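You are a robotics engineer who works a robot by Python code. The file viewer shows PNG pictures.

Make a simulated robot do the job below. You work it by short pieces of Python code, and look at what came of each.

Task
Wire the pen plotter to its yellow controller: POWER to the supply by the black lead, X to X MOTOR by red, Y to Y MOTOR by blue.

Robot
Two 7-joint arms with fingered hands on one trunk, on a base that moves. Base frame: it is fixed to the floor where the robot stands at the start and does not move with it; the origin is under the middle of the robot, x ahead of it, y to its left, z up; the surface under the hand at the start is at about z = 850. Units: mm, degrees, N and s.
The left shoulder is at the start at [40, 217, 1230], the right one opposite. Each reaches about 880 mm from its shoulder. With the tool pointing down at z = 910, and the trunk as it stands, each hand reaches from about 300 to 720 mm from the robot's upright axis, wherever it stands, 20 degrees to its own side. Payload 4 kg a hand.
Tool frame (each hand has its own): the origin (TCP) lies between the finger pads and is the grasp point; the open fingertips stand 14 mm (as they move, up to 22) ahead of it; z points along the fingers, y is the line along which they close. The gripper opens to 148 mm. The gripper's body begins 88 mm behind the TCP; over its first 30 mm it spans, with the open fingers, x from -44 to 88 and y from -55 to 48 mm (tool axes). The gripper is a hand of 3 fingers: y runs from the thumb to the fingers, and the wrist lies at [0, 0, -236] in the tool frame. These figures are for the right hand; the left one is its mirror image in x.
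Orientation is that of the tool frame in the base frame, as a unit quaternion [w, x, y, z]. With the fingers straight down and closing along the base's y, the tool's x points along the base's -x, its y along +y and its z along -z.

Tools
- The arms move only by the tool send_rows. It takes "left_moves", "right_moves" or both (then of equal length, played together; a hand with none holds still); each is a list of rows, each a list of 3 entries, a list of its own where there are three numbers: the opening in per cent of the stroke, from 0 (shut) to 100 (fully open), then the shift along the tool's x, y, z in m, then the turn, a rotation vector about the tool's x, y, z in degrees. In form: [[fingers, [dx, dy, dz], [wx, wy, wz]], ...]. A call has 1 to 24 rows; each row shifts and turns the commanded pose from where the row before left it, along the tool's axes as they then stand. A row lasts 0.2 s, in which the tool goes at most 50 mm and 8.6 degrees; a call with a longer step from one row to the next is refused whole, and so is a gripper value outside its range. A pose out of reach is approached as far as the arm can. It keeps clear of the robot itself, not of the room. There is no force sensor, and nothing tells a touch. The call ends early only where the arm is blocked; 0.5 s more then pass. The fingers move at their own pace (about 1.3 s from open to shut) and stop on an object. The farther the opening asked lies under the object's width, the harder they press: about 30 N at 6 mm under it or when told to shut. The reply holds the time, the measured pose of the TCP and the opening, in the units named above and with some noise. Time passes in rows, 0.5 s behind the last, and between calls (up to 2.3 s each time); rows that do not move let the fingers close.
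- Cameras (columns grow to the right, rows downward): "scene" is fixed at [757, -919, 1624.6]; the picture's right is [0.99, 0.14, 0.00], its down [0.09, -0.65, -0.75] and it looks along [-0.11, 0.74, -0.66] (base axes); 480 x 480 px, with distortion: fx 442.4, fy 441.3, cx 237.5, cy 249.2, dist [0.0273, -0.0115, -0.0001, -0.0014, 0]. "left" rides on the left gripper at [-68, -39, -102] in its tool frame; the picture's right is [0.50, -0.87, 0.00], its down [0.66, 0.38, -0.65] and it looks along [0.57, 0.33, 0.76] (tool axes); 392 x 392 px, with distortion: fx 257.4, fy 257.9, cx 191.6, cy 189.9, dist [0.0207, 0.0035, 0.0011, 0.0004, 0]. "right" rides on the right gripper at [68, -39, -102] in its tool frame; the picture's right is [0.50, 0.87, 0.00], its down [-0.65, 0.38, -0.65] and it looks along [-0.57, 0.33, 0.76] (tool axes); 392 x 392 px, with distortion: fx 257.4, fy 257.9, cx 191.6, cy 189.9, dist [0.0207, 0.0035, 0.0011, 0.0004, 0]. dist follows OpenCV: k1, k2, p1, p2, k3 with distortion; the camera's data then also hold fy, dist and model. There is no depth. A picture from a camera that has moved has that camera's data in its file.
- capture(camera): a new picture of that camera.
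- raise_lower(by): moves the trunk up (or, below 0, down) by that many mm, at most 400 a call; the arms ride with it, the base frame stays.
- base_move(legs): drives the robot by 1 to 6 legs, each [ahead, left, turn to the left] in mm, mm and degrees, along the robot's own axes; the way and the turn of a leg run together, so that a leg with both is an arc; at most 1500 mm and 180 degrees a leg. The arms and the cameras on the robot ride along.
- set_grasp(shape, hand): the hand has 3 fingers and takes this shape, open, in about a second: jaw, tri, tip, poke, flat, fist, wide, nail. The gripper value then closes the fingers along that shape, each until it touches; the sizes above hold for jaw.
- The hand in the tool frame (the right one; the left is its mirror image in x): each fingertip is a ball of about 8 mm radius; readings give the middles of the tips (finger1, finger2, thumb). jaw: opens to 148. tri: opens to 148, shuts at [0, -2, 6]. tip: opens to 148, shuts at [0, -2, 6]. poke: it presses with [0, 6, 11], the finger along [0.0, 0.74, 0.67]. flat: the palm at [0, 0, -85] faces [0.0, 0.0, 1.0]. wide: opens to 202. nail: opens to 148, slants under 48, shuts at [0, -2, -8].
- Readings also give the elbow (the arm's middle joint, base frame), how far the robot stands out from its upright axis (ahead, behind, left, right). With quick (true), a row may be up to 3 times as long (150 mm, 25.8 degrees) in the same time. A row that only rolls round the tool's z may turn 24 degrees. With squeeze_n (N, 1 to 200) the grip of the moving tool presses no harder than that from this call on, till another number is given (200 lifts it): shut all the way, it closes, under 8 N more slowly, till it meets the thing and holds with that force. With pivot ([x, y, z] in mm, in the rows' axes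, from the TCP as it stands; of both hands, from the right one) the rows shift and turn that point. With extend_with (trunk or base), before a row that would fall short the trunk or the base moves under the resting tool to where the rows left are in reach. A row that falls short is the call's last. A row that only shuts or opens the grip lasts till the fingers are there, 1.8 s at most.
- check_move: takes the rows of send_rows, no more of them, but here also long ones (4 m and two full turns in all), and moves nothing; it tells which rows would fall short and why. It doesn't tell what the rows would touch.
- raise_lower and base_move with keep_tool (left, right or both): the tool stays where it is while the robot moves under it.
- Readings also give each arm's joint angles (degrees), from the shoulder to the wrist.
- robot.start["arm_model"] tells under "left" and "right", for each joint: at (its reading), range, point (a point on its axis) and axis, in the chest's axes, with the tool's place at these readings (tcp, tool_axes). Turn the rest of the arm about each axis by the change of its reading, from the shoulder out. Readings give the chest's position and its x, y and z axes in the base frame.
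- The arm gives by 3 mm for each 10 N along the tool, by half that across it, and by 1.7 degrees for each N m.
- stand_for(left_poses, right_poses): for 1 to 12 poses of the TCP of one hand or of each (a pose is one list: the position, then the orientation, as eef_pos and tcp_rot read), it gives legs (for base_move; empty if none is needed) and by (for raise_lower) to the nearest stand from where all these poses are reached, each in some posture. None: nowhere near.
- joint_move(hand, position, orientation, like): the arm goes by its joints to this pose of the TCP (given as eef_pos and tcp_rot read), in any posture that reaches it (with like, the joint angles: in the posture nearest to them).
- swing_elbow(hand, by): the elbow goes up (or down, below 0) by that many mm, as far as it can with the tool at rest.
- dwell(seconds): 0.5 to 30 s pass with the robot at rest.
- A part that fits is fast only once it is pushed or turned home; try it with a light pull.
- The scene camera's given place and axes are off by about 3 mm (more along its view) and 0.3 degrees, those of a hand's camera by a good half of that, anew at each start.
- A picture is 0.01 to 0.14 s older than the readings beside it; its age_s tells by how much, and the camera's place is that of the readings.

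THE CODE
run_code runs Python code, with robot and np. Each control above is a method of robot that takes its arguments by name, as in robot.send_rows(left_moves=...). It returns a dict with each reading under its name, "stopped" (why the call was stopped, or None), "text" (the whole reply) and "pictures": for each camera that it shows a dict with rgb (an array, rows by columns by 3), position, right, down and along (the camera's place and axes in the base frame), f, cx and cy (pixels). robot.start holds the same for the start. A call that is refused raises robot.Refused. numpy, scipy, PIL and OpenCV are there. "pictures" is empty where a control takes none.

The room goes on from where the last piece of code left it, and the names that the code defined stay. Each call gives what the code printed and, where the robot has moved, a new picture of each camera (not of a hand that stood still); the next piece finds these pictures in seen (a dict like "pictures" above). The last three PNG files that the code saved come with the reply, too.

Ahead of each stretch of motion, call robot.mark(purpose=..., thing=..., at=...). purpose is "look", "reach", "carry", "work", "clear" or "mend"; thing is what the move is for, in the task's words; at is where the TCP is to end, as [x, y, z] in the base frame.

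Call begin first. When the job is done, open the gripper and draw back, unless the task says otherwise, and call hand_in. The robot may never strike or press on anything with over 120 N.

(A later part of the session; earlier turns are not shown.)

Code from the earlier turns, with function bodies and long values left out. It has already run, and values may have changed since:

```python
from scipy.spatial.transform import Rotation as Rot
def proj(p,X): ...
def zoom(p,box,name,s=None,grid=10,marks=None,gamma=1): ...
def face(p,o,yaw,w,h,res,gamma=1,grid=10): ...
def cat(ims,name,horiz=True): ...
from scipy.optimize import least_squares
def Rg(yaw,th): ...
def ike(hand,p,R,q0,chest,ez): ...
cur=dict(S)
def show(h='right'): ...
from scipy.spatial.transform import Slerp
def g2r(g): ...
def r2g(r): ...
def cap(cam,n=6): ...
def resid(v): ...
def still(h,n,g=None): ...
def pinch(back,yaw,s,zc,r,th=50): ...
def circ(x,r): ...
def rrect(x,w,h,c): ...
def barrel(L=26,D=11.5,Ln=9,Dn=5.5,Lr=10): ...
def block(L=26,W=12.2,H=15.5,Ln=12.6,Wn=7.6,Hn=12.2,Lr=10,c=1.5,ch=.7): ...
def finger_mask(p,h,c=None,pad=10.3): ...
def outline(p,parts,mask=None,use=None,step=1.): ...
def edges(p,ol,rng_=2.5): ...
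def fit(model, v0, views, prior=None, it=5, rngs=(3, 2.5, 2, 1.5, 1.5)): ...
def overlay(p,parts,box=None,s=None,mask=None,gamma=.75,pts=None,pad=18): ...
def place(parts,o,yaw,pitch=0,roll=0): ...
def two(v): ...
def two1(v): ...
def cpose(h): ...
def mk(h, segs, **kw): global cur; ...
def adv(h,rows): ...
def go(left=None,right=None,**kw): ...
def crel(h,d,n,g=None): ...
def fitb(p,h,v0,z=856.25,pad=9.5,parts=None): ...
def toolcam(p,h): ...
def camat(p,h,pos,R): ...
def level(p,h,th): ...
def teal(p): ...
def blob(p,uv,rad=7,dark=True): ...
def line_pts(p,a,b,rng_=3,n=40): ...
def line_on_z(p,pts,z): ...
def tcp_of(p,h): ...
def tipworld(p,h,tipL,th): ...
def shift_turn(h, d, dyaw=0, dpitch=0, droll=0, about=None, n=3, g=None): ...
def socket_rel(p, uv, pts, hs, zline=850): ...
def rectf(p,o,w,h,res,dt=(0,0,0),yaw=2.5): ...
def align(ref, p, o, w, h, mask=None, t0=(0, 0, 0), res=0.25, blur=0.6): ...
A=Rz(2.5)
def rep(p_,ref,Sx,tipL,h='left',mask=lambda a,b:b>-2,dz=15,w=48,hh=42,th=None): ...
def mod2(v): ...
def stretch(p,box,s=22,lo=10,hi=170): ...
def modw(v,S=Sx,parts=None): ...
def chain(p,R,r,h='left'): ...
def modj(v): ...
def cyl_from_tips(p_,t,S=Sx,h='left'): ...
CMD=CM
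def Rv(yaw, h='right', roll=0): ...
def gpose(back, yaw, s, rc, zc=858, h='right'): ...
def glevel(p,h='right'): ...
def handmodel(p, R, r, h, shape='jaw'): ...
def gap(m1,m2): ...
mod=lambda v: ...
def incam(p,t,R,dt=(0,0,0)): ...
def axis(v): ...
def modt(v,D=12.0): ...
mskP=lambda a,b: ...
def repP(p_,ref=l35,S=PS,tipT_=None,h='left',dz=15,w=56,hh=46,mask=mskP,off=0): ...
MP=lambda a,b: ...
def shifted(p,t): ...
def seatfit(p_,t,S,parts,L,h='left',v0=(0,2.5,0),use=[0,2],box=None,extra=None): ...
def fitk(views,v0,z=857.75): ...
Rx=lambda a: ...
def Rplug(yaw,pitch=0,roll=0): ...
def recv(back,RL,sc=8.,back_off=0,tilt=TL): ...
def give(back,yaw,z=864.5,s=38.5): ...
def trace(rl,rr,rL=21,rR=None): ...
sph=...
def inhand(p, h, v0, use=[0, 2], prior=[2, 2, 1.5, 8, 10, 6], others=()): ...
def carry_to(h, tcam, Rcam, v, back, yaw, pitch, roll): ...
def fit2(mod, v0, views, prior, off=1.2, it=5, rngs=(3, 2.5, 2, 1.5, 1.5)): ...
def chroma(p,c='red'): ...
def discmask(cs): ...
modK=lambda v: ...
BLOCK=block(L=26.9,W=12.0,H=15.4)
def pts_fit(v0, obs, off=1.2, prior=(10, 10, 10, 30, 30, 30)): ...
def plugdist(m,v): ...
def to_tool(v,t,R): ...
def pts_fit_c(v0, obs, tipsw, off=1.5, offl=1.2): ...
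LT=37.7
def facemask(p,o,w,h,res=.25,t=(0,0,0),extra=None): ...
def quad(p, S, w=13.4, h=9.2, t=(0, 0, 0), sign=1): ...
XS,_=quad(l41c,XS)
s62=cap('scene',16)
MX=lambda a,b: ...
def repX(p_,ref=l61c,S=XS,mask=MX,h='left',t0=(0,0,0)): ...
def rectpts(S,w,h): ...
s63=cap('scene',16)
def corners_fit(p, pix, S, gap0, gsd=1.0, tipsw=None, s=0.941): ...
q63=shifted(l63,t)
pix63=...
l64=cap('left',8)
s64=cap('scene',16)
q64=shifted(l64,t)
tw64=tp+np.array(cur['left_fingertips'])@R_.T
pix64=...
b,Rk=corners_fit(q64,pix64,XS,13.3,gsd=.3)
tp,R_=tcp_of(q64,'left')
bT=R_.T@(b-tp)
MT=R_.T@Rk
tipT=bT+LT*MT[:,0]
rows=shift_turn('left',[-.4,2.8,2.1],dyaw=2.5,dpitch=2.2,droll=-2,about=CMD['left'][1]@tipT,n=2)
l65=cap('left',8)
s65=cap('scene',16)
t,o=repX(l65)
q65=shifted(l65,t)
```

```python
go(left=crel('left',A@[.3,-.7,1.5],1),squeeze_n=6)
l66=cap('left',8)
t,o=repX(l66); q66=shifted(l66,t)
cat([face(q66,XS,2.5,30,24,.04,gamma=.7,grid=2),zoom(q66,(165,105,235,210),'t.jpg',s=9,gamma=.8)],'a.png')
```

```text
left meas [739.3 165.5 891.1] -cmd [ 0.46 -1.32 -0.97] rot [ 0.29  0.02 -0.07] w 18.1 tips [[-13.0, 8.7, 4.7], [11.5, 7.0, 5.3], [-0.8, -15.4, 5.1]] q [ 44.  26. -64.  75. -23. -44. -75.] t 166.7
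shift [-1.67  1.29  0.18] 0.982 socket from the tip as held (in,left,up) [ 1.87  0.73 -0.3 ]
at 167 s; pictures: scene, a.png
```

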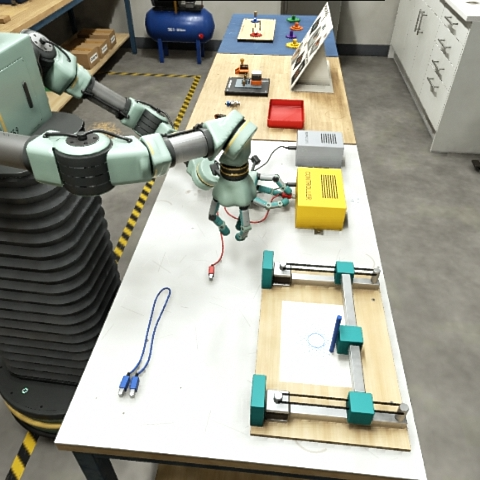

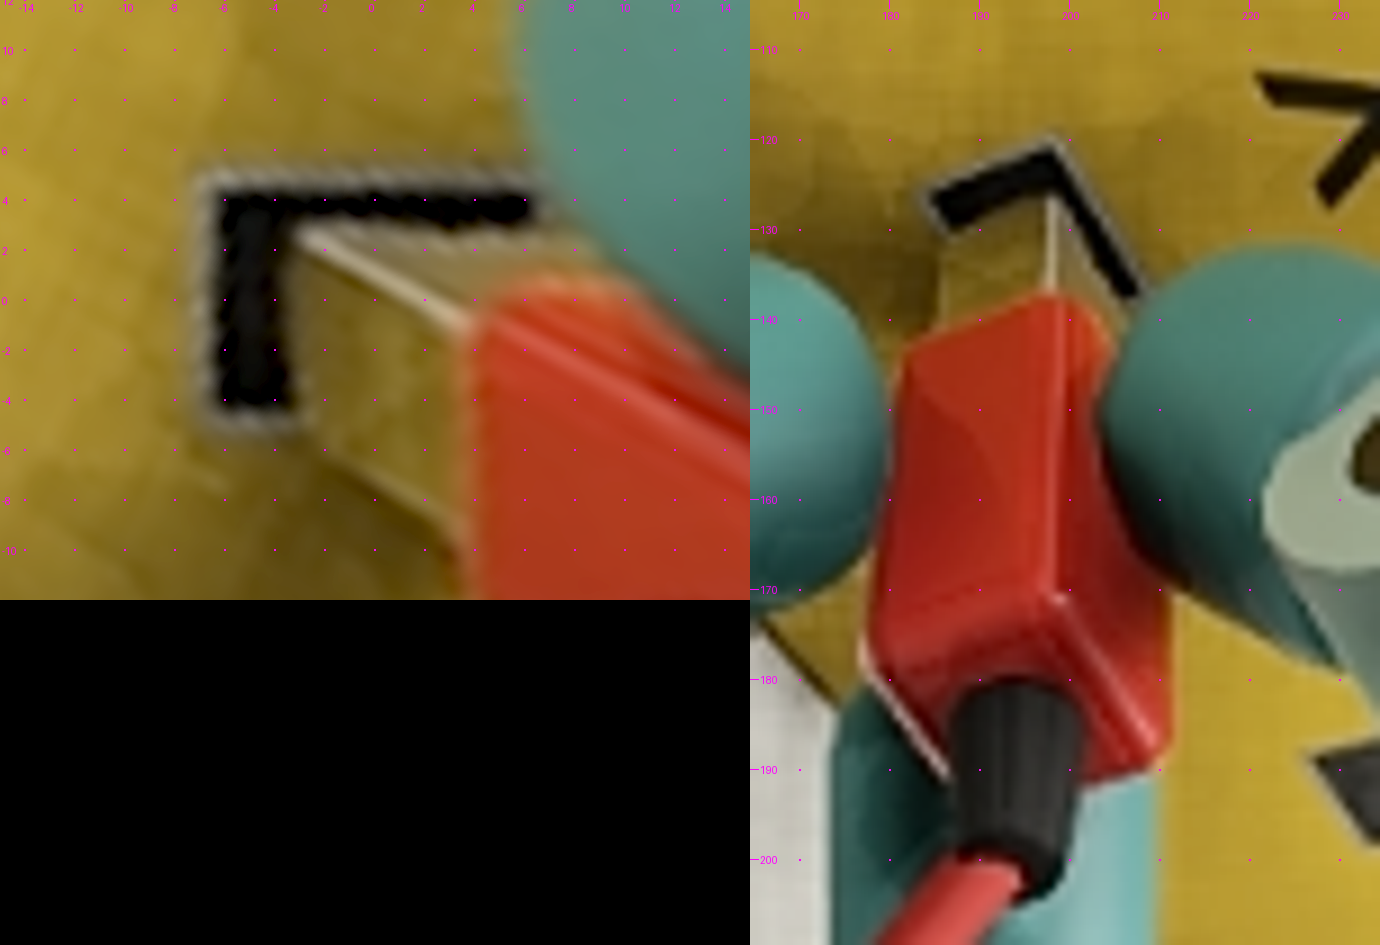

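```python
go(left=crel('left',A@[2.5,.3,-.5],1)+crel('left',A@[3,0,0],2),squeeze_n=6)
l67=cap('left',8); s67=cap('scene',12)
t,o=repX(l67); q67=shifted(l67,t)
cat([face(q67,XS,2.5,30,24,.04,gamma=.7,grid=2),zoom(q67,(165,105,235,210),'t.jpg',s=9,gamma=.8),zoom(s67,(275,185,302,205),'t.jpg',s=18,grid=5,gamma=1.6)],'a.png')
```

```text
left meas [743.1 166.9 890.7] -cmd [-1.22 -0.46 -0.87] rot [ 0.29  0.02 -0.07] w 17.6 tips [[-12.1, 7.9, 5.2], [10.0, 5.8, 3.2], [-0.8, -15.4, 5.1]] q [ 45.  26. -64.  74. -24. -43. -75.] t 167.9
shift [-1.53  2.37  0.41] 0.975 socket from the tip as held (in,left,up) [-2.25  0.16 -1.12]
at 168 s; pictures: scene, left, a.png
```

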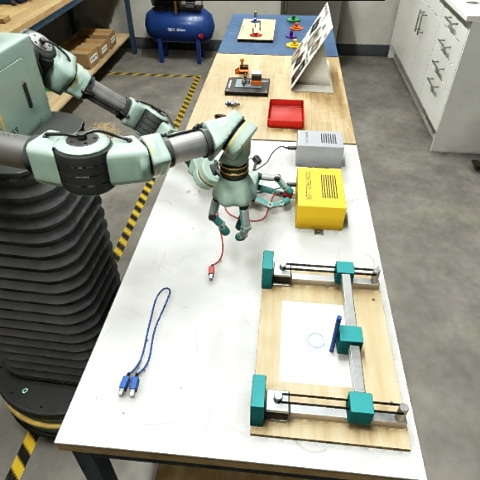

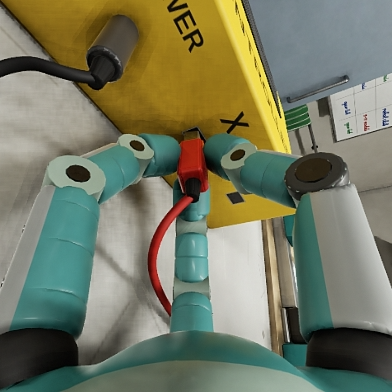

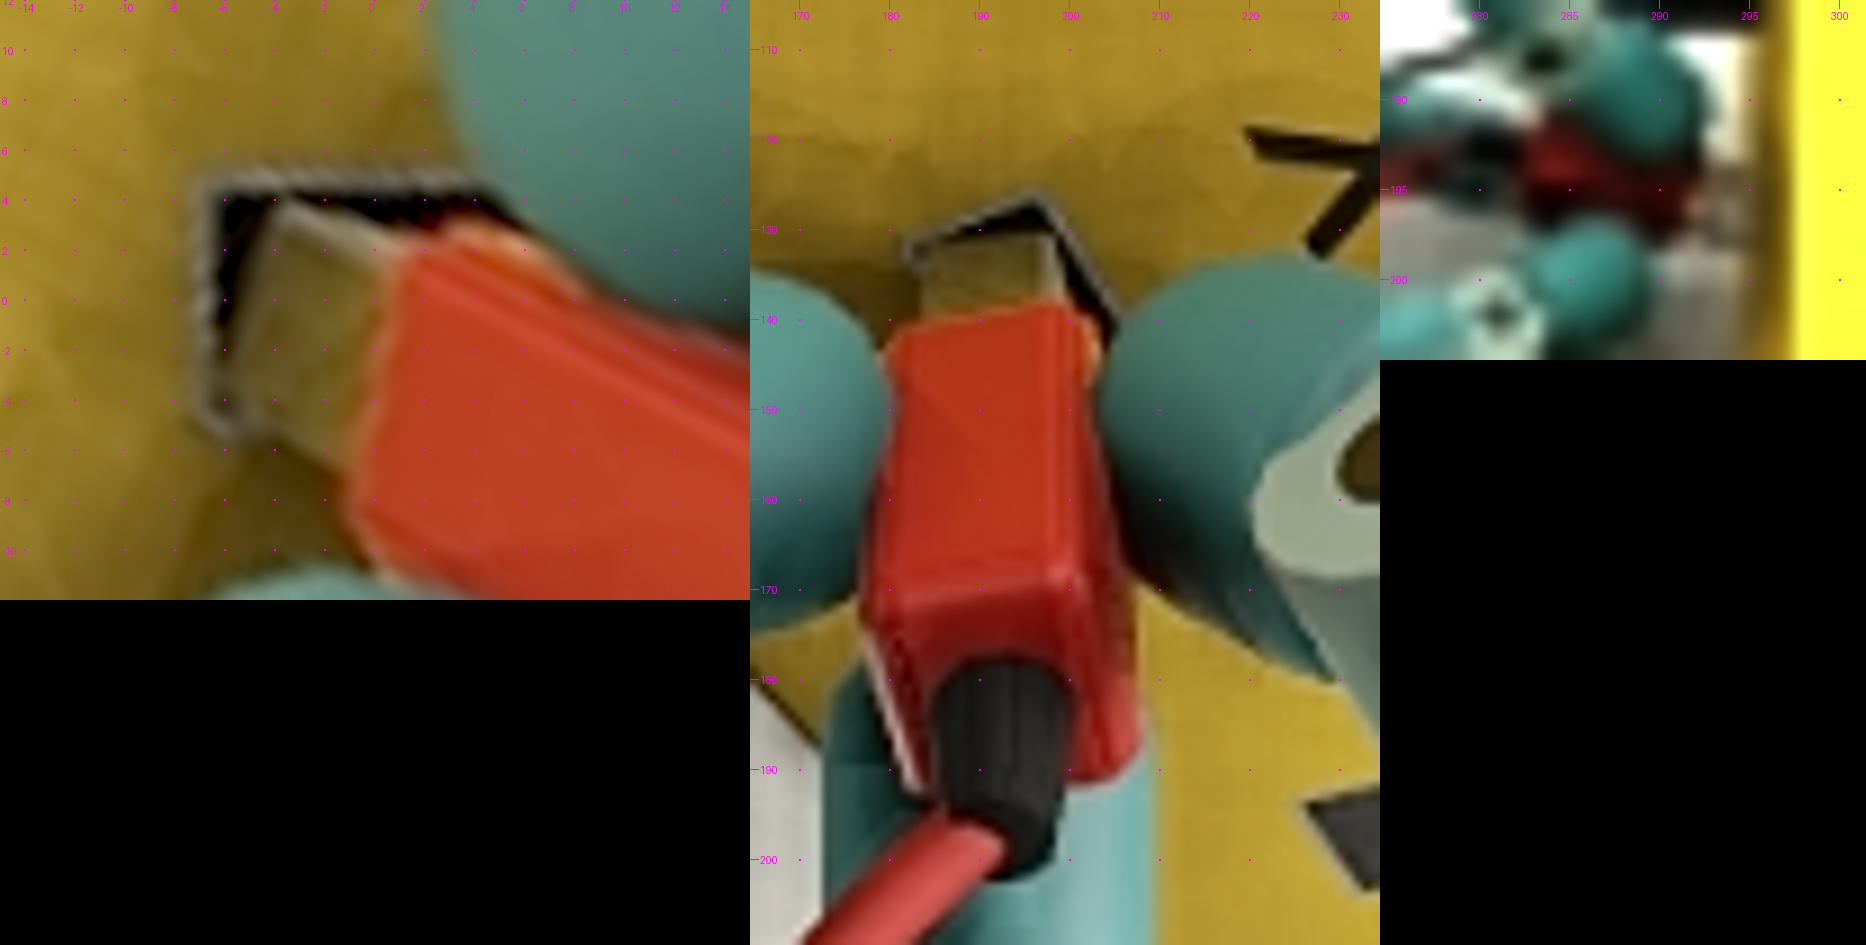

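```python
l68=cap('left',10); t,o=repX(l68); q68=shifted(l68,t); show('left')
tp,R_=tcp_of(q68,'left'); tw68=tp+np.array(cur['left_fingertips'])@R_.T
pix68={'bTL':(199.7,168.3),'fTL':(198.7,138.7),'bBL':(178,172.7),'fBL':(181.3,141.5),'bTR':(207,188.5),'rel':(192.5,197),'nTL':(197.5,130),'nBL':(183.7,132.7)}
b,Rk=corners_fit(q68,pix68,XS,11,gsd=.6); print('tips in plug frame',(tw68-b)@Rk, 'chuck centre from the socket',A.T@(tp+R_@[0,0,5]-XS))
def modP(b,Rk,s=.97): return [b+s*X@(Rk@Rx(-90)).T for X in BLOCK]
cat([overlay(q68,modP(b-.4*Rk[:,0],Rk),s=11,box=(165,115,225,210),gamma=.8),zoom(q68,(165,115,225,210),'t.jpg',s=11,gamma=.8)],'a.png')
```

```text
shift [-1.53  2.37  0.41] 0.975 socket from the tip as held (in,left,up) [-2.25  0.16 -1.12]
left [743.1 166.9 890.7] q [44.8, 25.5, -64.5, 73.5, -23.6, -42.7, -75.0] w 17.6 tips [[-12.1, 7.9, 5.2], [10.0, 5.8, 3.2], [-0.8, -15.4, 5.1]] elbow [290.1, 350.3, 997.7] base [0.8, -0.5, 0.1] t 167.9
body front (in,left,up), yaw,pitch,roll [-10.85   0.17   0.06  -4.45  -8.    13.04] sd [0.56 0.45 0.36 0.62 0.54 1.38] tip [ 1.39 -0.78 -1.66] res [ 0.4 -0.2  1.1 -0.6 -0.1 -0.  -1.5  1.6 -0.3  1.   0.1 -1.  -1.4 -0.5
  1.8 -0.5  0.2]
tips in plug frame [[ 12.13   8.07 -11.83]
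 [  9.26 -12.65  -4.13]
 [ 12.44   3.03  13.57]] chuck centre from the socket [-24.57  -0.1    0.52]
at 168 s; pictures: a.png
```

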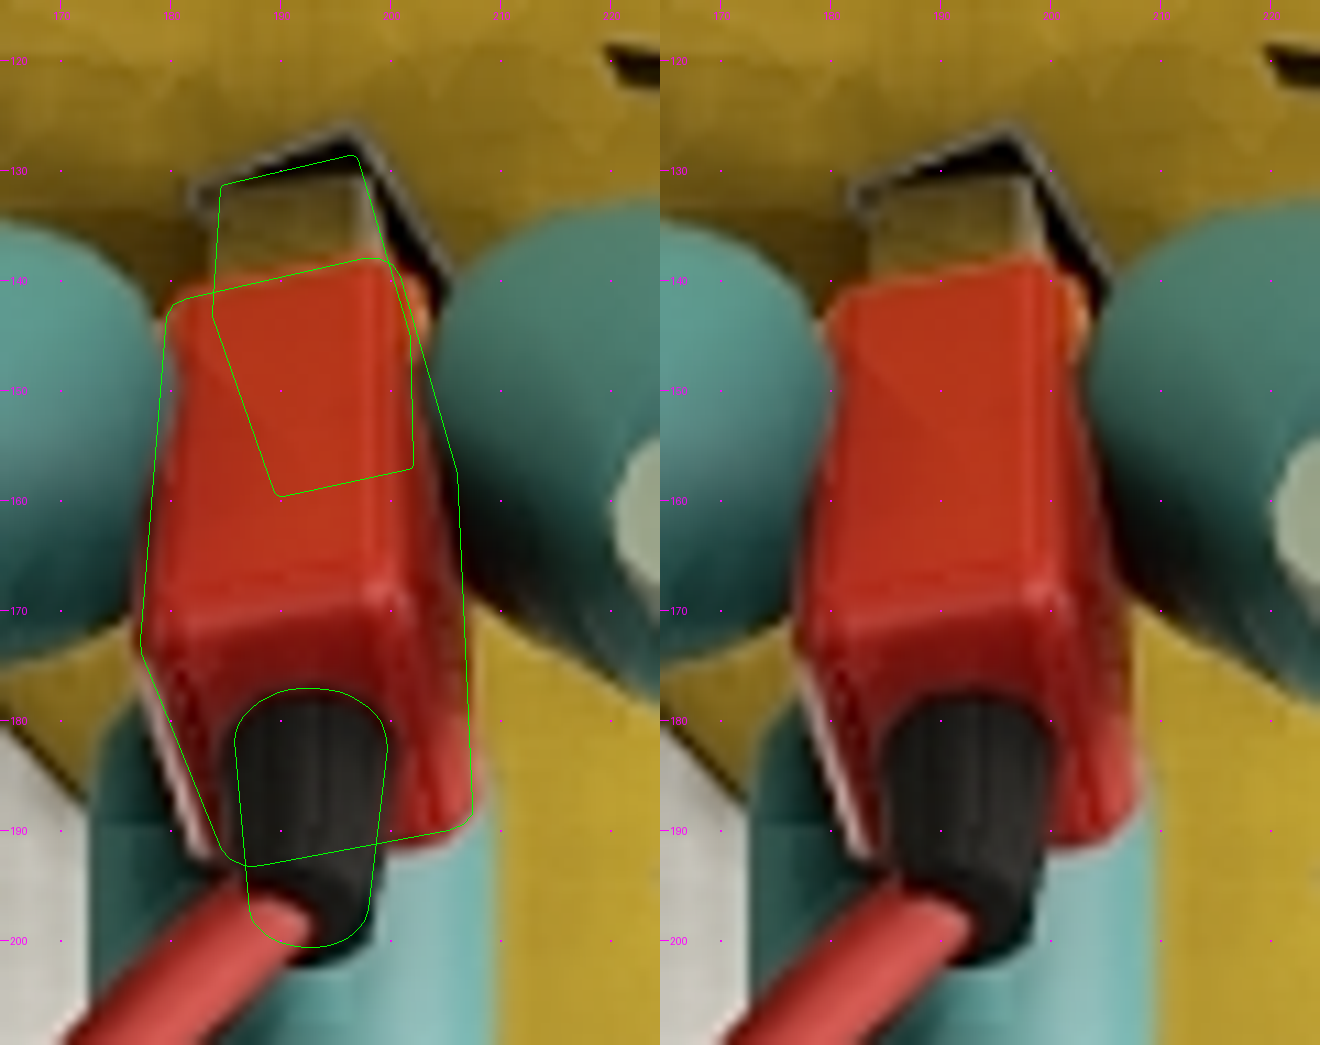

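```python
bT=R_.T@(b-tp); MT=R_.T@Rk
Rw=Rplug(-42,-10,-3)@MT.T; pw=np.array([596,-52,960.])-Rw@bT; print(pw,Rot.from_matrix(Rw@Rg(0,76).T).as_euler('ZYX',degrees=True))
p0,R0=cpose('left'); sl=Slerp([0,1],Rot.from_matrix([R0,Rw]))
rl=mk('left',[[(p0+A@[-22,0,5],R0,None),(np.array([668,110,942.]),sl(.35).as_matrix(),None),(pw,Rw,None)]],n=12)
trace(rl,still('right',len(rl))); print(robot.check_move(left_moves=rl)['text'])
```

```text
[599.86 -57.37 957.94] [-40.75  -1.96 -17.89]
[730. 167. 894.] [ 636. -128.  985.] [(('wri', 'cam'), np.float64(225.6))] low 866.0 970.0
[709. 162. 904.] [ 636. -128.  985.] [(('f22', 'f12'), np.float64(227.6))] low 876.0 970.0
[692. 146. 920.] [ 636. -128.  985.] [(('f22', 'f12'), np.float64(207.4))] low 891.0 970.0
[678. 125. 936.] [ 636. -128.  985.] [(('f22', 'f12'), np.float64(184.9))] low 906.0 970.0
[665. 105. 943.] [ 636. -128.  985.] [(('f22', 'f12'), np.float64(168.3))] low 913.0 970.0
[652.  84. 947.] [ 636. -128.  985.] [(('f20', 'f12'), np.float64(152.2))] low 916.0 970.0
[640.  62. 951.] [ 636. -128.  985.] [(('f20', 'f12'), np.float64(133.9))] low 919.0 970.0
[629.  38. 953.] [ 636. -128.  985.] [(('f20', 'f11'), np.float64(114.1))] low 920.0 970.0
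[619.  13. 956.] [ 636. -128.  985.] [(('th0', 'f12'), np.float64(92.6))] low 922.0 970.0
[611. -14. 957.] [ 636. -128.  985.] [(('th0', 'f11'), np.float64(71.8))] low 922.0 970.0
[603. -43. 958.] [ 636. -128.  985.] [(('th0', 'f11'), np.float64(50.9))] low 922.0 970.0
[600. -57. 958.] [ 636. -128.  985.] [(('th0', 'f10'), np.float64(41.9))] low 921.0 970.0
every row is in reach
left fingertips at the last pose, as now bent (base frame): [[609.0, -53.0, 945.0], [595.0, -68.0, 954.0], [609.0, -60.0, 970.0]]
at 168 s; pictures: scene
```

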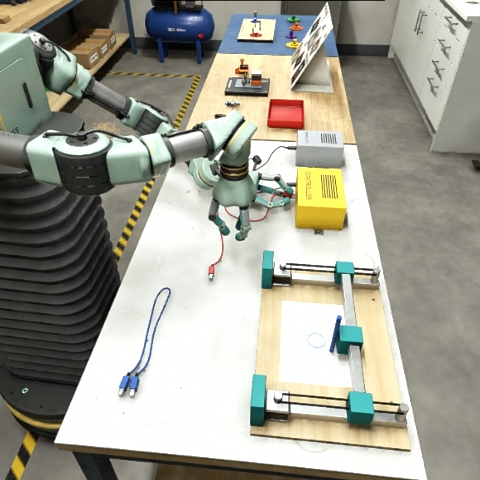

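```python
robot.mark(purpose='mend',thing='red lead, first plug',at=[float(x) for x in pw])
go(left=rl,squeeze_n=5)
l69=cap('left',3); r57=cap('right',3)
cat([zoom(l69,(155,105,235,210),'t.jpg',s=9,gamma=.8),zoom(r57,(100,0,300,200),'t.jpg',s=5)],'a.png')
```

```text
left meas [601.2 -58.1 959.2] -cmd [ 1.34 -0.73  1.26] rot [ 0.03  0.12 -0.26] w 17.6 tips [[-13.7, 8.3, 4.6], [10.8, 5.8, 4.2], [0.4, -14.0, 5.1]] q [ 52.  27. -78. 100.  -1. -30. -87.] t 171.0
at 171 s; pictures: scene, left, a.png
```

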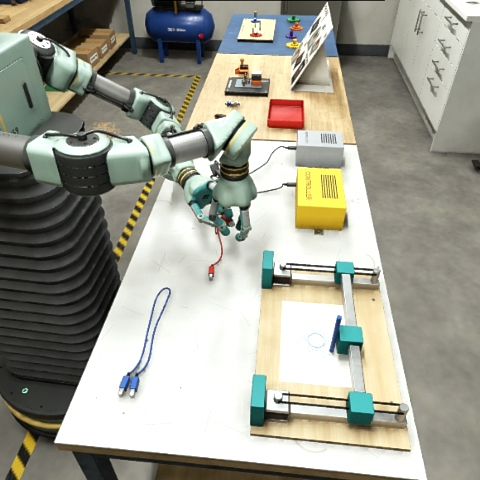

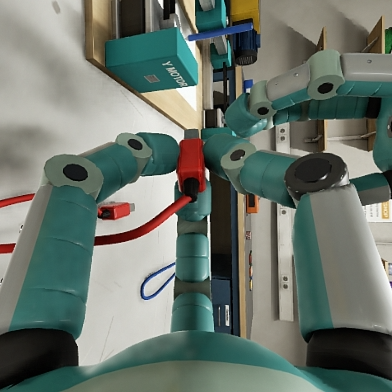

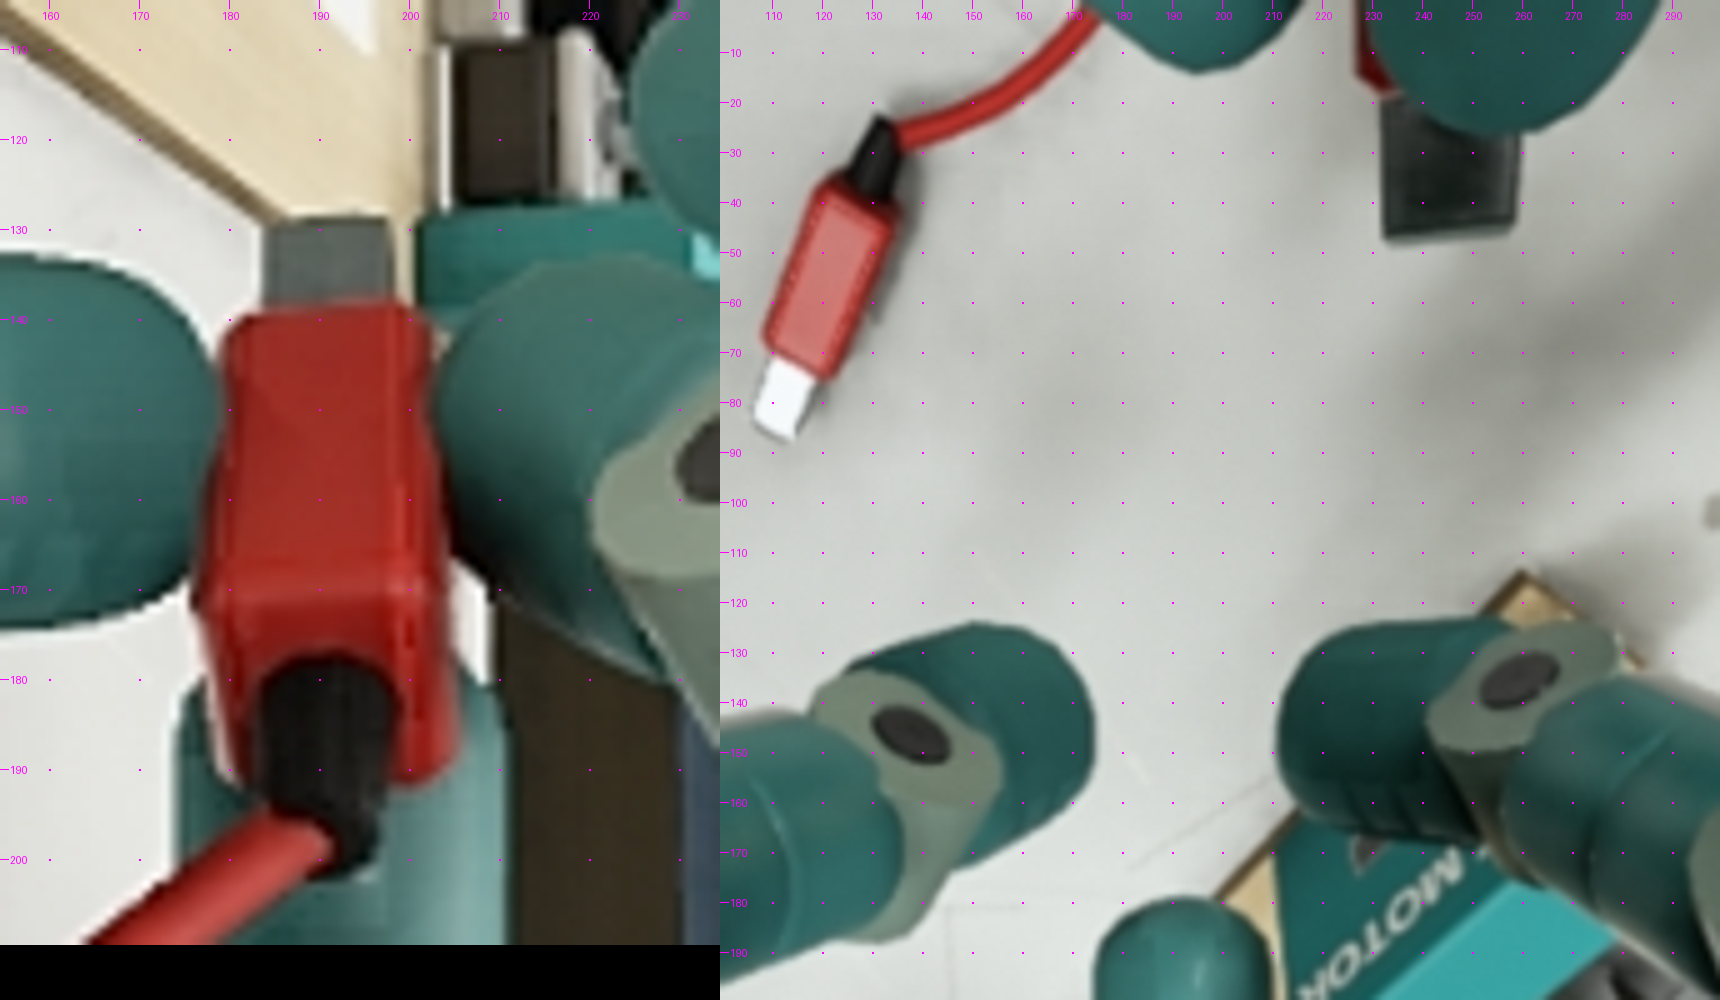

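```python
XF={'bTL':[.4,7.3,5.6],'fTL':[26.5,7.3,5.6],'bBL':[.4,7.3,-5.6],'fBL':[26.5,7.3,-5.6],'bTR':[.4,-7.3,5.6],'fTR':[26.5,-7.3,5.6],'bBR':[.4,-7.3,-5.6],'fBR':[26.5,-7.3,-5.6],'rel':[-10,0,0],'nTL':[38.5,6,3.6],'nBL':[38.5,6,-3.6],'nTR':[38.5,-6,3.6],'nBR':[38.5,-6,-3.6]}
def fitF(v0,pl,pixl,pr=None,pixr=None,off=1.0,s=.941,extra=None):
    # plug pose (flat frame: wide faces top and bottom) in the left camera's frame
    def f(v):
        R=Rplug(*v[3:6]); o=[]
        for k,u in pixl.items(): o+=list((proj(pl,[v[:3]+s*R@np.array(XF[k],float)])[0]-u)/(1.2 if k=='rel' else .7))
        for k,u in (pixr or {}).items(): o+=list((proj(shifted(pr,v[6:9]),[v[:3]+s*R@np.array(XF[k],float)])[0]-u)/1.1)
        return np.r_[o,v[6:9]/off,[] if extra is None else extra(v)]
    r=least_squares(f,np.r_[v0,0,0,0]); print('plug',r.x,'sd',np.sqrt(np.diag(np.linalg.inv(r.jac.T@r.jac)))[:6],'res',r.fun.round(1)); return r.x[:6],r.x[6:9]
vF,oF=fitF([596,-52,960,-42,-10,7],l69,{'bTL':(201.3,169.7),'fTL':(199.5,139),'bBL':(177,171),'fBL':(180.3,141),'bTR':(203.7,189.5),'rel':(191,196.5),'nTL':(197.3,129),'nBL':(184.3,130)},r57,{'nTR':(233,47),'nTL':(257.7,44.5),'fTR':(228,15.5)})
RF=Rplug(*vF[3:]); t69,R69=tcp_of(l69,'left'); print((t69+np.array(cur['left_fingertips'])@R69.T-vF[:3])@RF)
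t57r,_=tcp_of(r57,'right'); biasR=t57r+oF-CMD['right'][0]; print('right bias',biasR)
mL=handmodel(t69,R69,14,'left'); qR=np.array(cur['right_joint angles']); CH=np.array(cur['chest position'])
for pit in (-8,-16,-22):
    Rh=Rplug(vF[3],pit,vF[5]); R=Rh@Rv(0); p=vF[:3]+RF@[31.5,0,0]+Rh@[7.5,0,5]
    q,e,el=ike('right',p,R,qR,CH,1190); print(pit,p.round(),q.round(),round(e,1),gap(mL,handmodel(p,R,21,'right')))
```

```text
plug [595.63 -46.33 959.53 -43.01 -10.17   5.09   0.75  -0.7   -0.28] sd [0.19 0.99 0.33 0.63 0.49 1.28] res [-0.5 -1.4  1.2 -1.   0.3 -0.3 -0.7 -0.9  0.1  2.6 -0.4  0.  -0.5  0.4
  0.4  0.8 -0.9 -1.   0.4 -2.   0.5  3.1  0.8 -0.7 -0.3]
[[ 15.25   4.55 -13.45]
 [ 14.2  -17.01  -1.57]
 [ 16.09   0.23  12.57]]
right bias [-0.79  1.09 -1.57]
-8 [624. -73. 958.] [  83.   13.  -82.   54.  122. -105.   56.] 0.0 [(('f20', 'th0'), np.float64(-5.5)), (('f20', 'th1'), np.float64(2.3)), (('f10', 'f10'), np.float64(4.0))]
-16 [624. -74. 957.] [  83.   10.  -82.   42.  132. -108.   49.] 0.0 [(('f20', 'th0'), np.float64(-5.3)), (('f20', 'th1'), np.float64(3.8)), (('f10', 'f10'), np.float64(4.3))]
-22 [624. -74. 956.] [  83.    6.  -81.   28.  138. -113.   43.] 0.0 [(('f20', 'th0'), np.float64(-5.3)), (('f10', 'f10'), np.float64(4.5)), (('f20', 'th1'), np.float64(4.9))]
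at 171 s; pictures: none, as the robot has not moved
```

```python
tw69=t69+np.array(cur['left_fingertips'])@R69.T
def ex(v):
    T=(tw69-v[:3])@Rplug(*v[3:6]); return np.array([T[2,2]-13,T[0,2]+13,T[1,1]+14.7])/.7
vF,oF=fitF(vF,l69,{'bTL':(201.3,169.7),'fTL':(199.5,139),'bBL':(177,171),'fBL':(180.3,141),'bTR':(203.7,189.5),'rel':(191,196.5),'nTL':(197.3,129),'nBL':(184.3,130)},r57,{'nTR':(233,47),'nTL':(257.7,44.5),'fTR':(228,15.5)},extra=ex,off=1.3)
RF=Rplug(*vF[3:]); print((tw69-vF[:3])@RF); biasR=t57r+oF-CMD['right'][0]; print('right bias',biasR)
def plugdistF(m,v,R=None):
    X=(m[0]-v[:3])@(Rplug(*v[3:6]) if R is None else R); o=[]
    for c,h in (([12.7,0,0],[13,7.3,5.7]),([31.7,0,0],[6,5.8,3.6]),([-5,0,0],[5,3,3])):
        o.append(np.linalg.norm(np.clip(abs(X-c)-h,0,None),axis=1)-m[1])
    d=np.min(o,0); i=d.argmin(); return m[2][i],round(d[i],1)
Rh=Rplug(vF[3],-14,vF[5]); Rq=Rh@Rv(0); pq=vF[:3]+RF@[32,0,0]+Rh@[7.5,0,5]
m=handmodel(pq,Rq,19.5,'right'); print(gap(mL,m),plugdistF(m,vF))
wp=pq-biasR+RF@[9,0,1]; g=r2g(20)
rr=mk('right',[[(pq-biasR+RF@[24,-8,12],Rplug(-46,-8,3)@Rv(0),g),(wp,Rq,g)]],n=5)
p,R=cpose('right')
for g_,d_,w_ in rr:
    p=p+R@np.array(d_)*1000; R=R@Rot.from_rotvec(np.radians(w_)).as_matrix(); m=handmodel(p+biasR,R,g2r(g_),'right'); print(p.round(),plugdistF(m,vF),gap(mL,m)[:2])
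print(robot.check_move(right_moves=rr)['text'])
```

```text
plug [595.86 -48.5  958.89 -42.28 -10.     5.1    1.22  -2.54  -0.45] sd [0.19 0.83 0.29 0.61 0.5  1.31] res [-0.9 -1.   1.  -0.7  0.6  0.  -0.4 -0.7 -0.2  2.  -0.4 -0.2 -0.6  0.5
  0.5  0.9 -0.8 -0.9  0.4 -2.2  0.2  3.3  0.9 -2.  -0.3 -0.3 -0.4 -1.4]
[[ 13.56   5.85 -13.25]
 [ 12.26 -15.71  -1.42]
 [ 14.39   1.48  12.76]]
right bias [-0.32 -0.75 -1.74]
[(('f20', 'th0'), np.float64(-2.4)), (('f10', 'f10'), np.float64(4.3)), (('f20', 'th1'), np.float64(4.6))] ('th0', np.float64(1.5))
[ 637. -122.  980.] ('f10', np.float64(30.4)) [(('th0', 'f10'), np.float64(36.9)), (('th0', 'f11'), np.float64(37.1))]
[ 638. -109.  971.] ('f10', np.float64(18.7)) [(('th0', 'f10'), np.float64(27.6)), (('th0', 'f11'), np.float64(28.2))]
[638. -97. 964.] ('f10', np.float64(9.0)) [(('th0', 'f10'), np.float64(21.2)), (('th0', 'f11'), np.float64(22.4))]
[635. -86. 959.] ('f10', np.float64(3.0)) [(('f20', 'th0'), np.float64(11.9)), (('th0', 'f10'), np.float64(15.0))]
[632. -81. 958.] ('th0', np.float64(2.7)) [(('f20', 'th0'), np.float64(6.4)), (('f20', 'th1'), np.float64(10.5))]
every row is in reach
right fingertips at the last pose, as now bent (base frame): [[636.0, -61.0, 956.0], [644.0, -91.0, 948.0], [613.0, -84.0, 953.0]]
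at 171 s; pictures: scene
```

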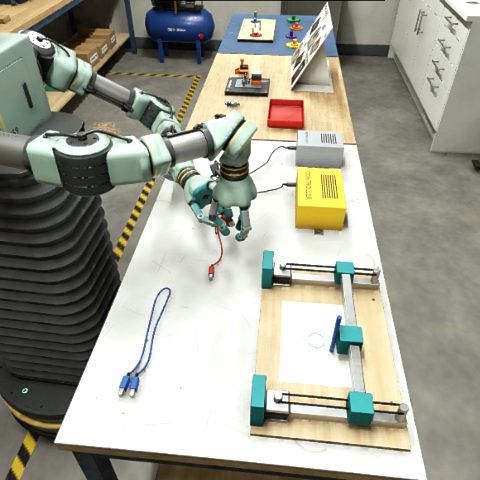

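```python
go(right=rr,squeeze_n=7)
l70=cap('left',4); r58=cap('right',4); show('left')
cat([zoom(l70,(135,70,255,210),'t.jpg',s=7,gamma=.8),zoom(r58,(120,60,270,220),'t.jpg',s=6)],'a.png')
```

```text
right meas [629.6 -79.7 957.7] -cmd [-2.5   1.43  0.19] rot [-0.07 -0.14  0.13] w 23.6 tips [[17.1, 9.6, 5.6], [-17.1, 9.4, 6.0], [0.3, -19.8, 6.4]] q [  84.   11.  -84.   45.  131. -106.   49.] t 173.2
left [600.4 -58.2 956.5] q [52.3, 27.2, -77.9, 99.8, -1.1, -30.0, -86.6] w 17.6 tips [[-13.7, 8.3, 4.6], [10.8, 5.8, 4.2], [0.4, -14.0, 5.1]] elbow [308.8, 356.5, 1027.6] base [0.8, -0.5, 0.1] t 173.2
at 173 s; pictures: scene, right, a.png
```

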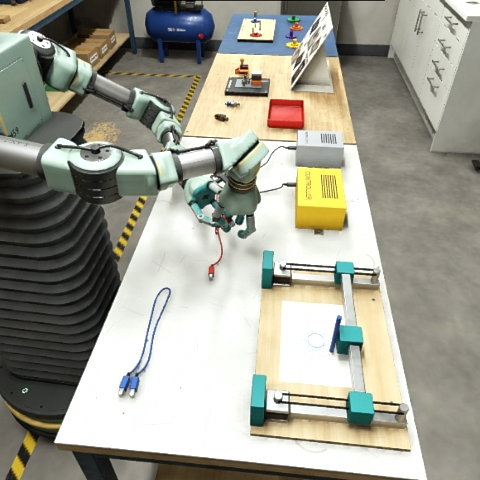

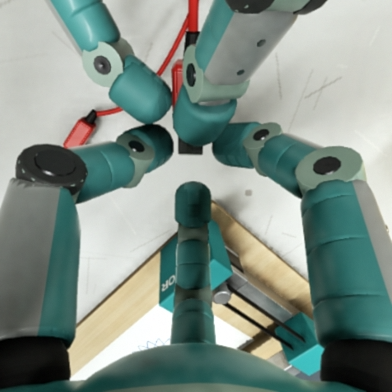

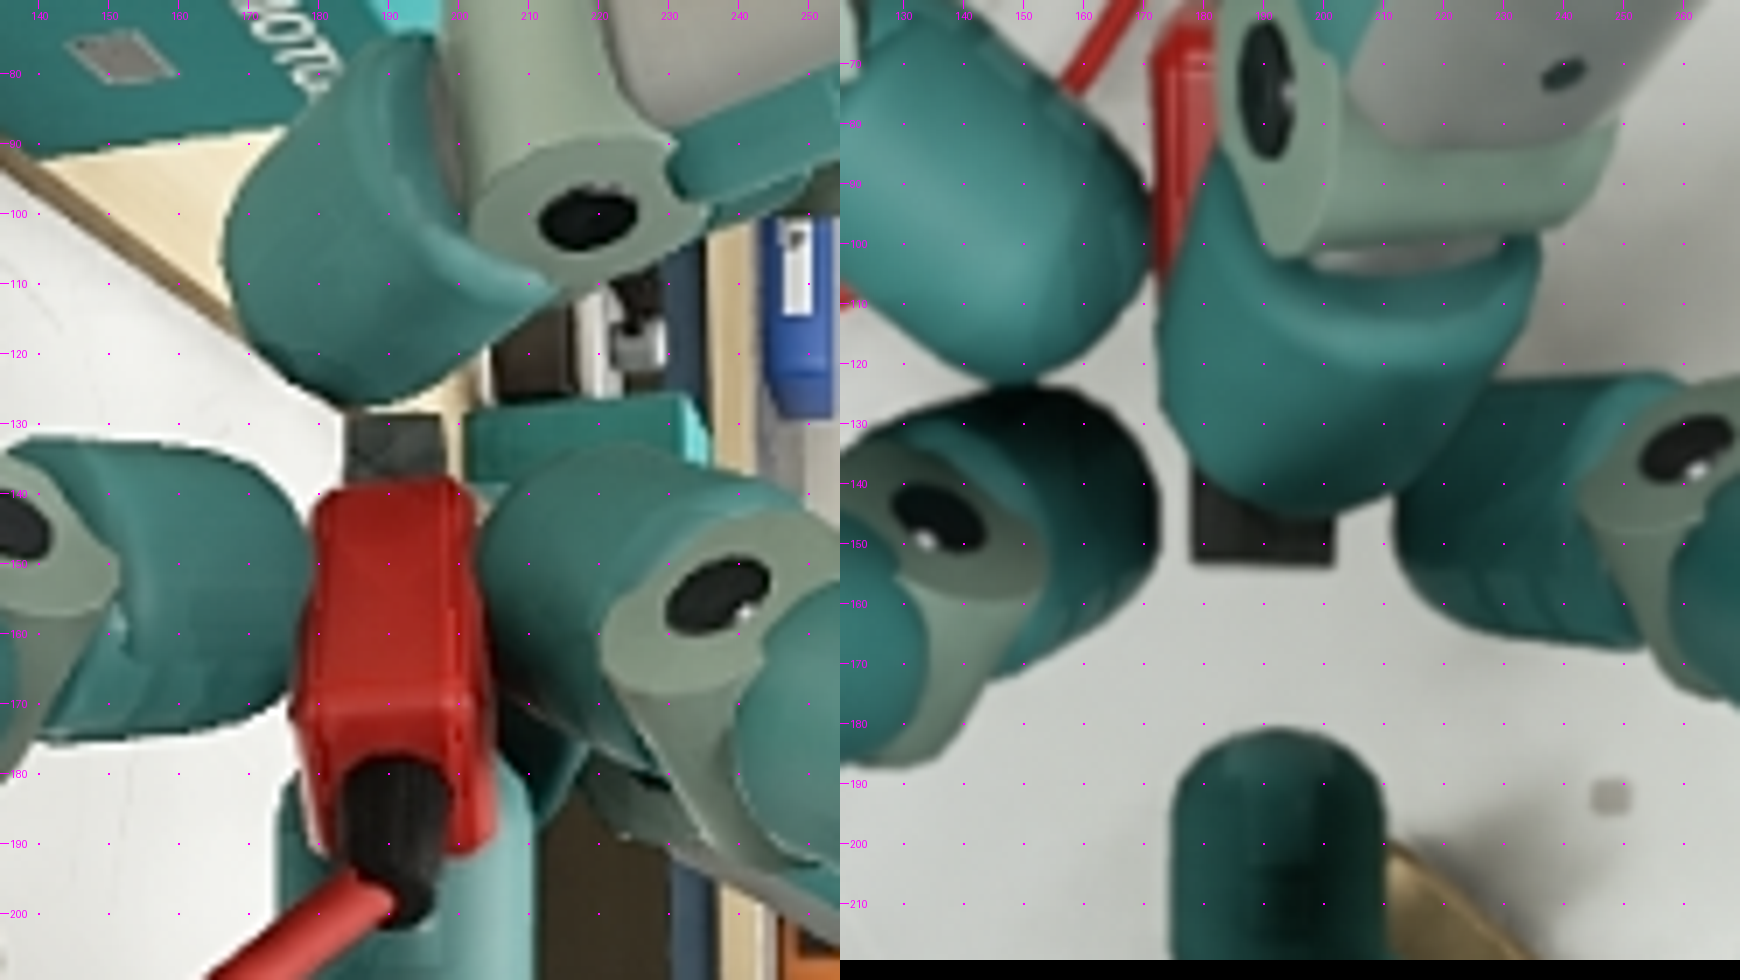

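```python
t70,R70=tcp_of(l70,'left'); tw69=t70+np.array(cur['left_fingertips'])@R70.T
vF,oF=fitF(vF,l70,{'bTL':(201.3,169.7),'fTL':(199.5,139),'bBL':(177,171),'fBL':(180,141),'bTR':(203.7,189.5),'rel':(191,196.5),'nTL':(197.3,129),'nBL':(184.3,129.7)},r58,{'nTR':(178.3,153),'nTL':(201.7,153.5),'bTR':(171.5,68)},extra=ex,off=1.5)
RF=Rplug(*vF[3:]); t58r,R58r=tcp_of(r58,'right'); print((t58r+oF+np.array(cur['right_fingertips'])@R58r.T-vF[:3])@RF)
pq=vF[:3]+RF@[32.5,0,0]+Rh@[7.5,0,5]; print('to go',RF.T@(pq-t58r-oF))
cat([overlay(l70,modP(vF[:3],RF)+[t58r+oF+R58r@t+8*sph for t in np.array(cur['right_fingertips'])[:1]],s=7,box=(135,70,255,210)),overlay(shifted(r58,oF),modP(vF[:3],RF)+[t+8*sph for t in tw69],s=6,box=(120,60,270,220))],'a.png')
```

```text
plug [596.84 -48.68 959.69 -42.14  -9.75   4.53   1.67  -1.97  -2.52] sd [0.19 0.81 0.29 0.52 0.49 1.3 ] res [-1.1 -1.1  1.  -0.9  0.5  0.2  0.  -0.7 -0.   1.8 -0.4 -0.2 -0.6  0.3
  0.6  1.2 -0.1 -0.8  0.5 -1.5 -0.4  2.   1.1 -1.3 -1.7 -0.3 -0.3 -1.2]
[[ 38.83  17.49  -1.21]
 [ 68.08  -0.02  -3.95]
 [ 38.31 -16.36  -2.41]]
to go [-8.71 -0.59  0.99]
at 173 s; pictures: a.png
```

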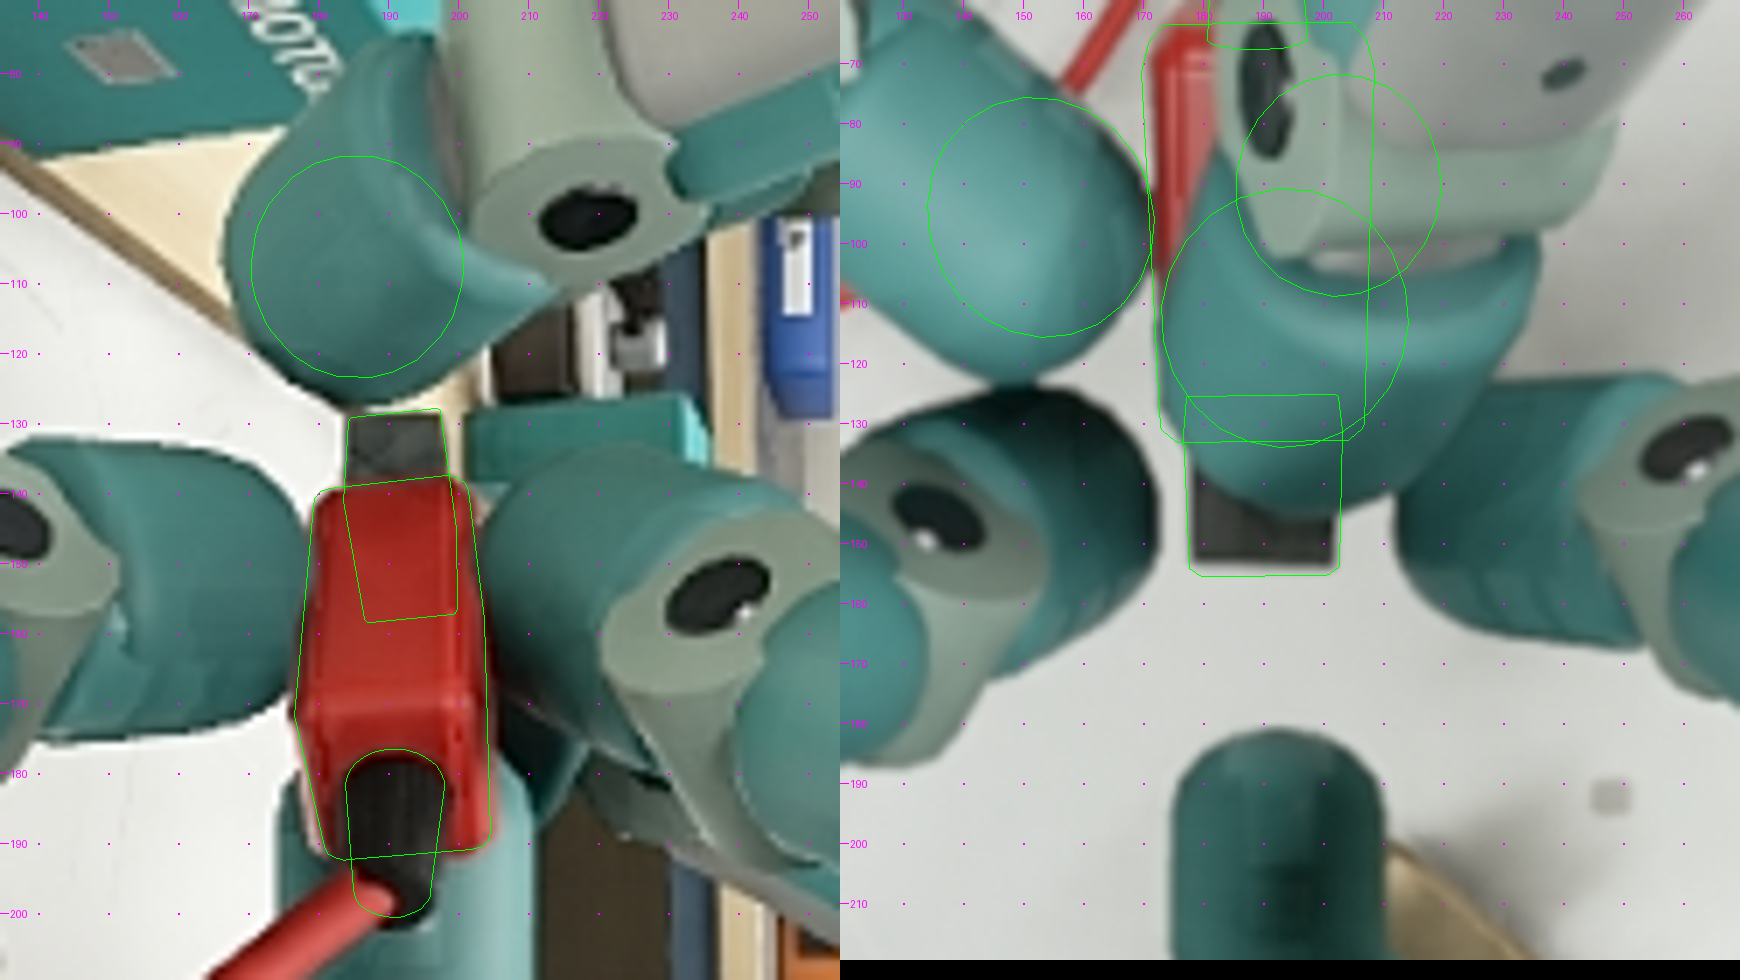

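```python
rows=crel('right',RF@[-7.5,-1.0,.7],2,r2g(18.3))+still('right',1,r2g(18.3))+still('right',1,r2g(16))+still('right',2,r2g(13.8))
go(right=rows,squeeze_n=7)
l71=cap('left',4); r59=cap('right',4); show('left')
cat([zoom(l71,(135,70,255,210),'t.jpg',s=7,gamma=.8),zoom(r59,(120,60,270,220),'t.jpg',s=6,gamma=.7)],'a.png')
```

```text
right meas [624.6 -75.3 959.4] -cmd [-1.39  1.72  0.01] rot [-0.15 -0.22  0.03] w 16.5 tips [[10.0, 6.7, 4.5], [-10.4, 5.8, 3.8], [0.2, -15.4, 4.6]] q [  84.   12.  -85.   48.  131. -105.   51.] t 175.4
left [600.4 -58.2 956.5] q [52.3, 27.2, -77.9, 99.8, -1.1, -30.0, -86.6] w 16.4 tips [[-11.9, 8.9, 5.4], [10.8, 5.8, 4.2], [0.4, -14.0, 5.1]] elbow [308.8, 356.5, 1027.6] base [0.8, -0.5, 0.1] t 175.4
at 175 s; pictures: scene, right, a.png
```

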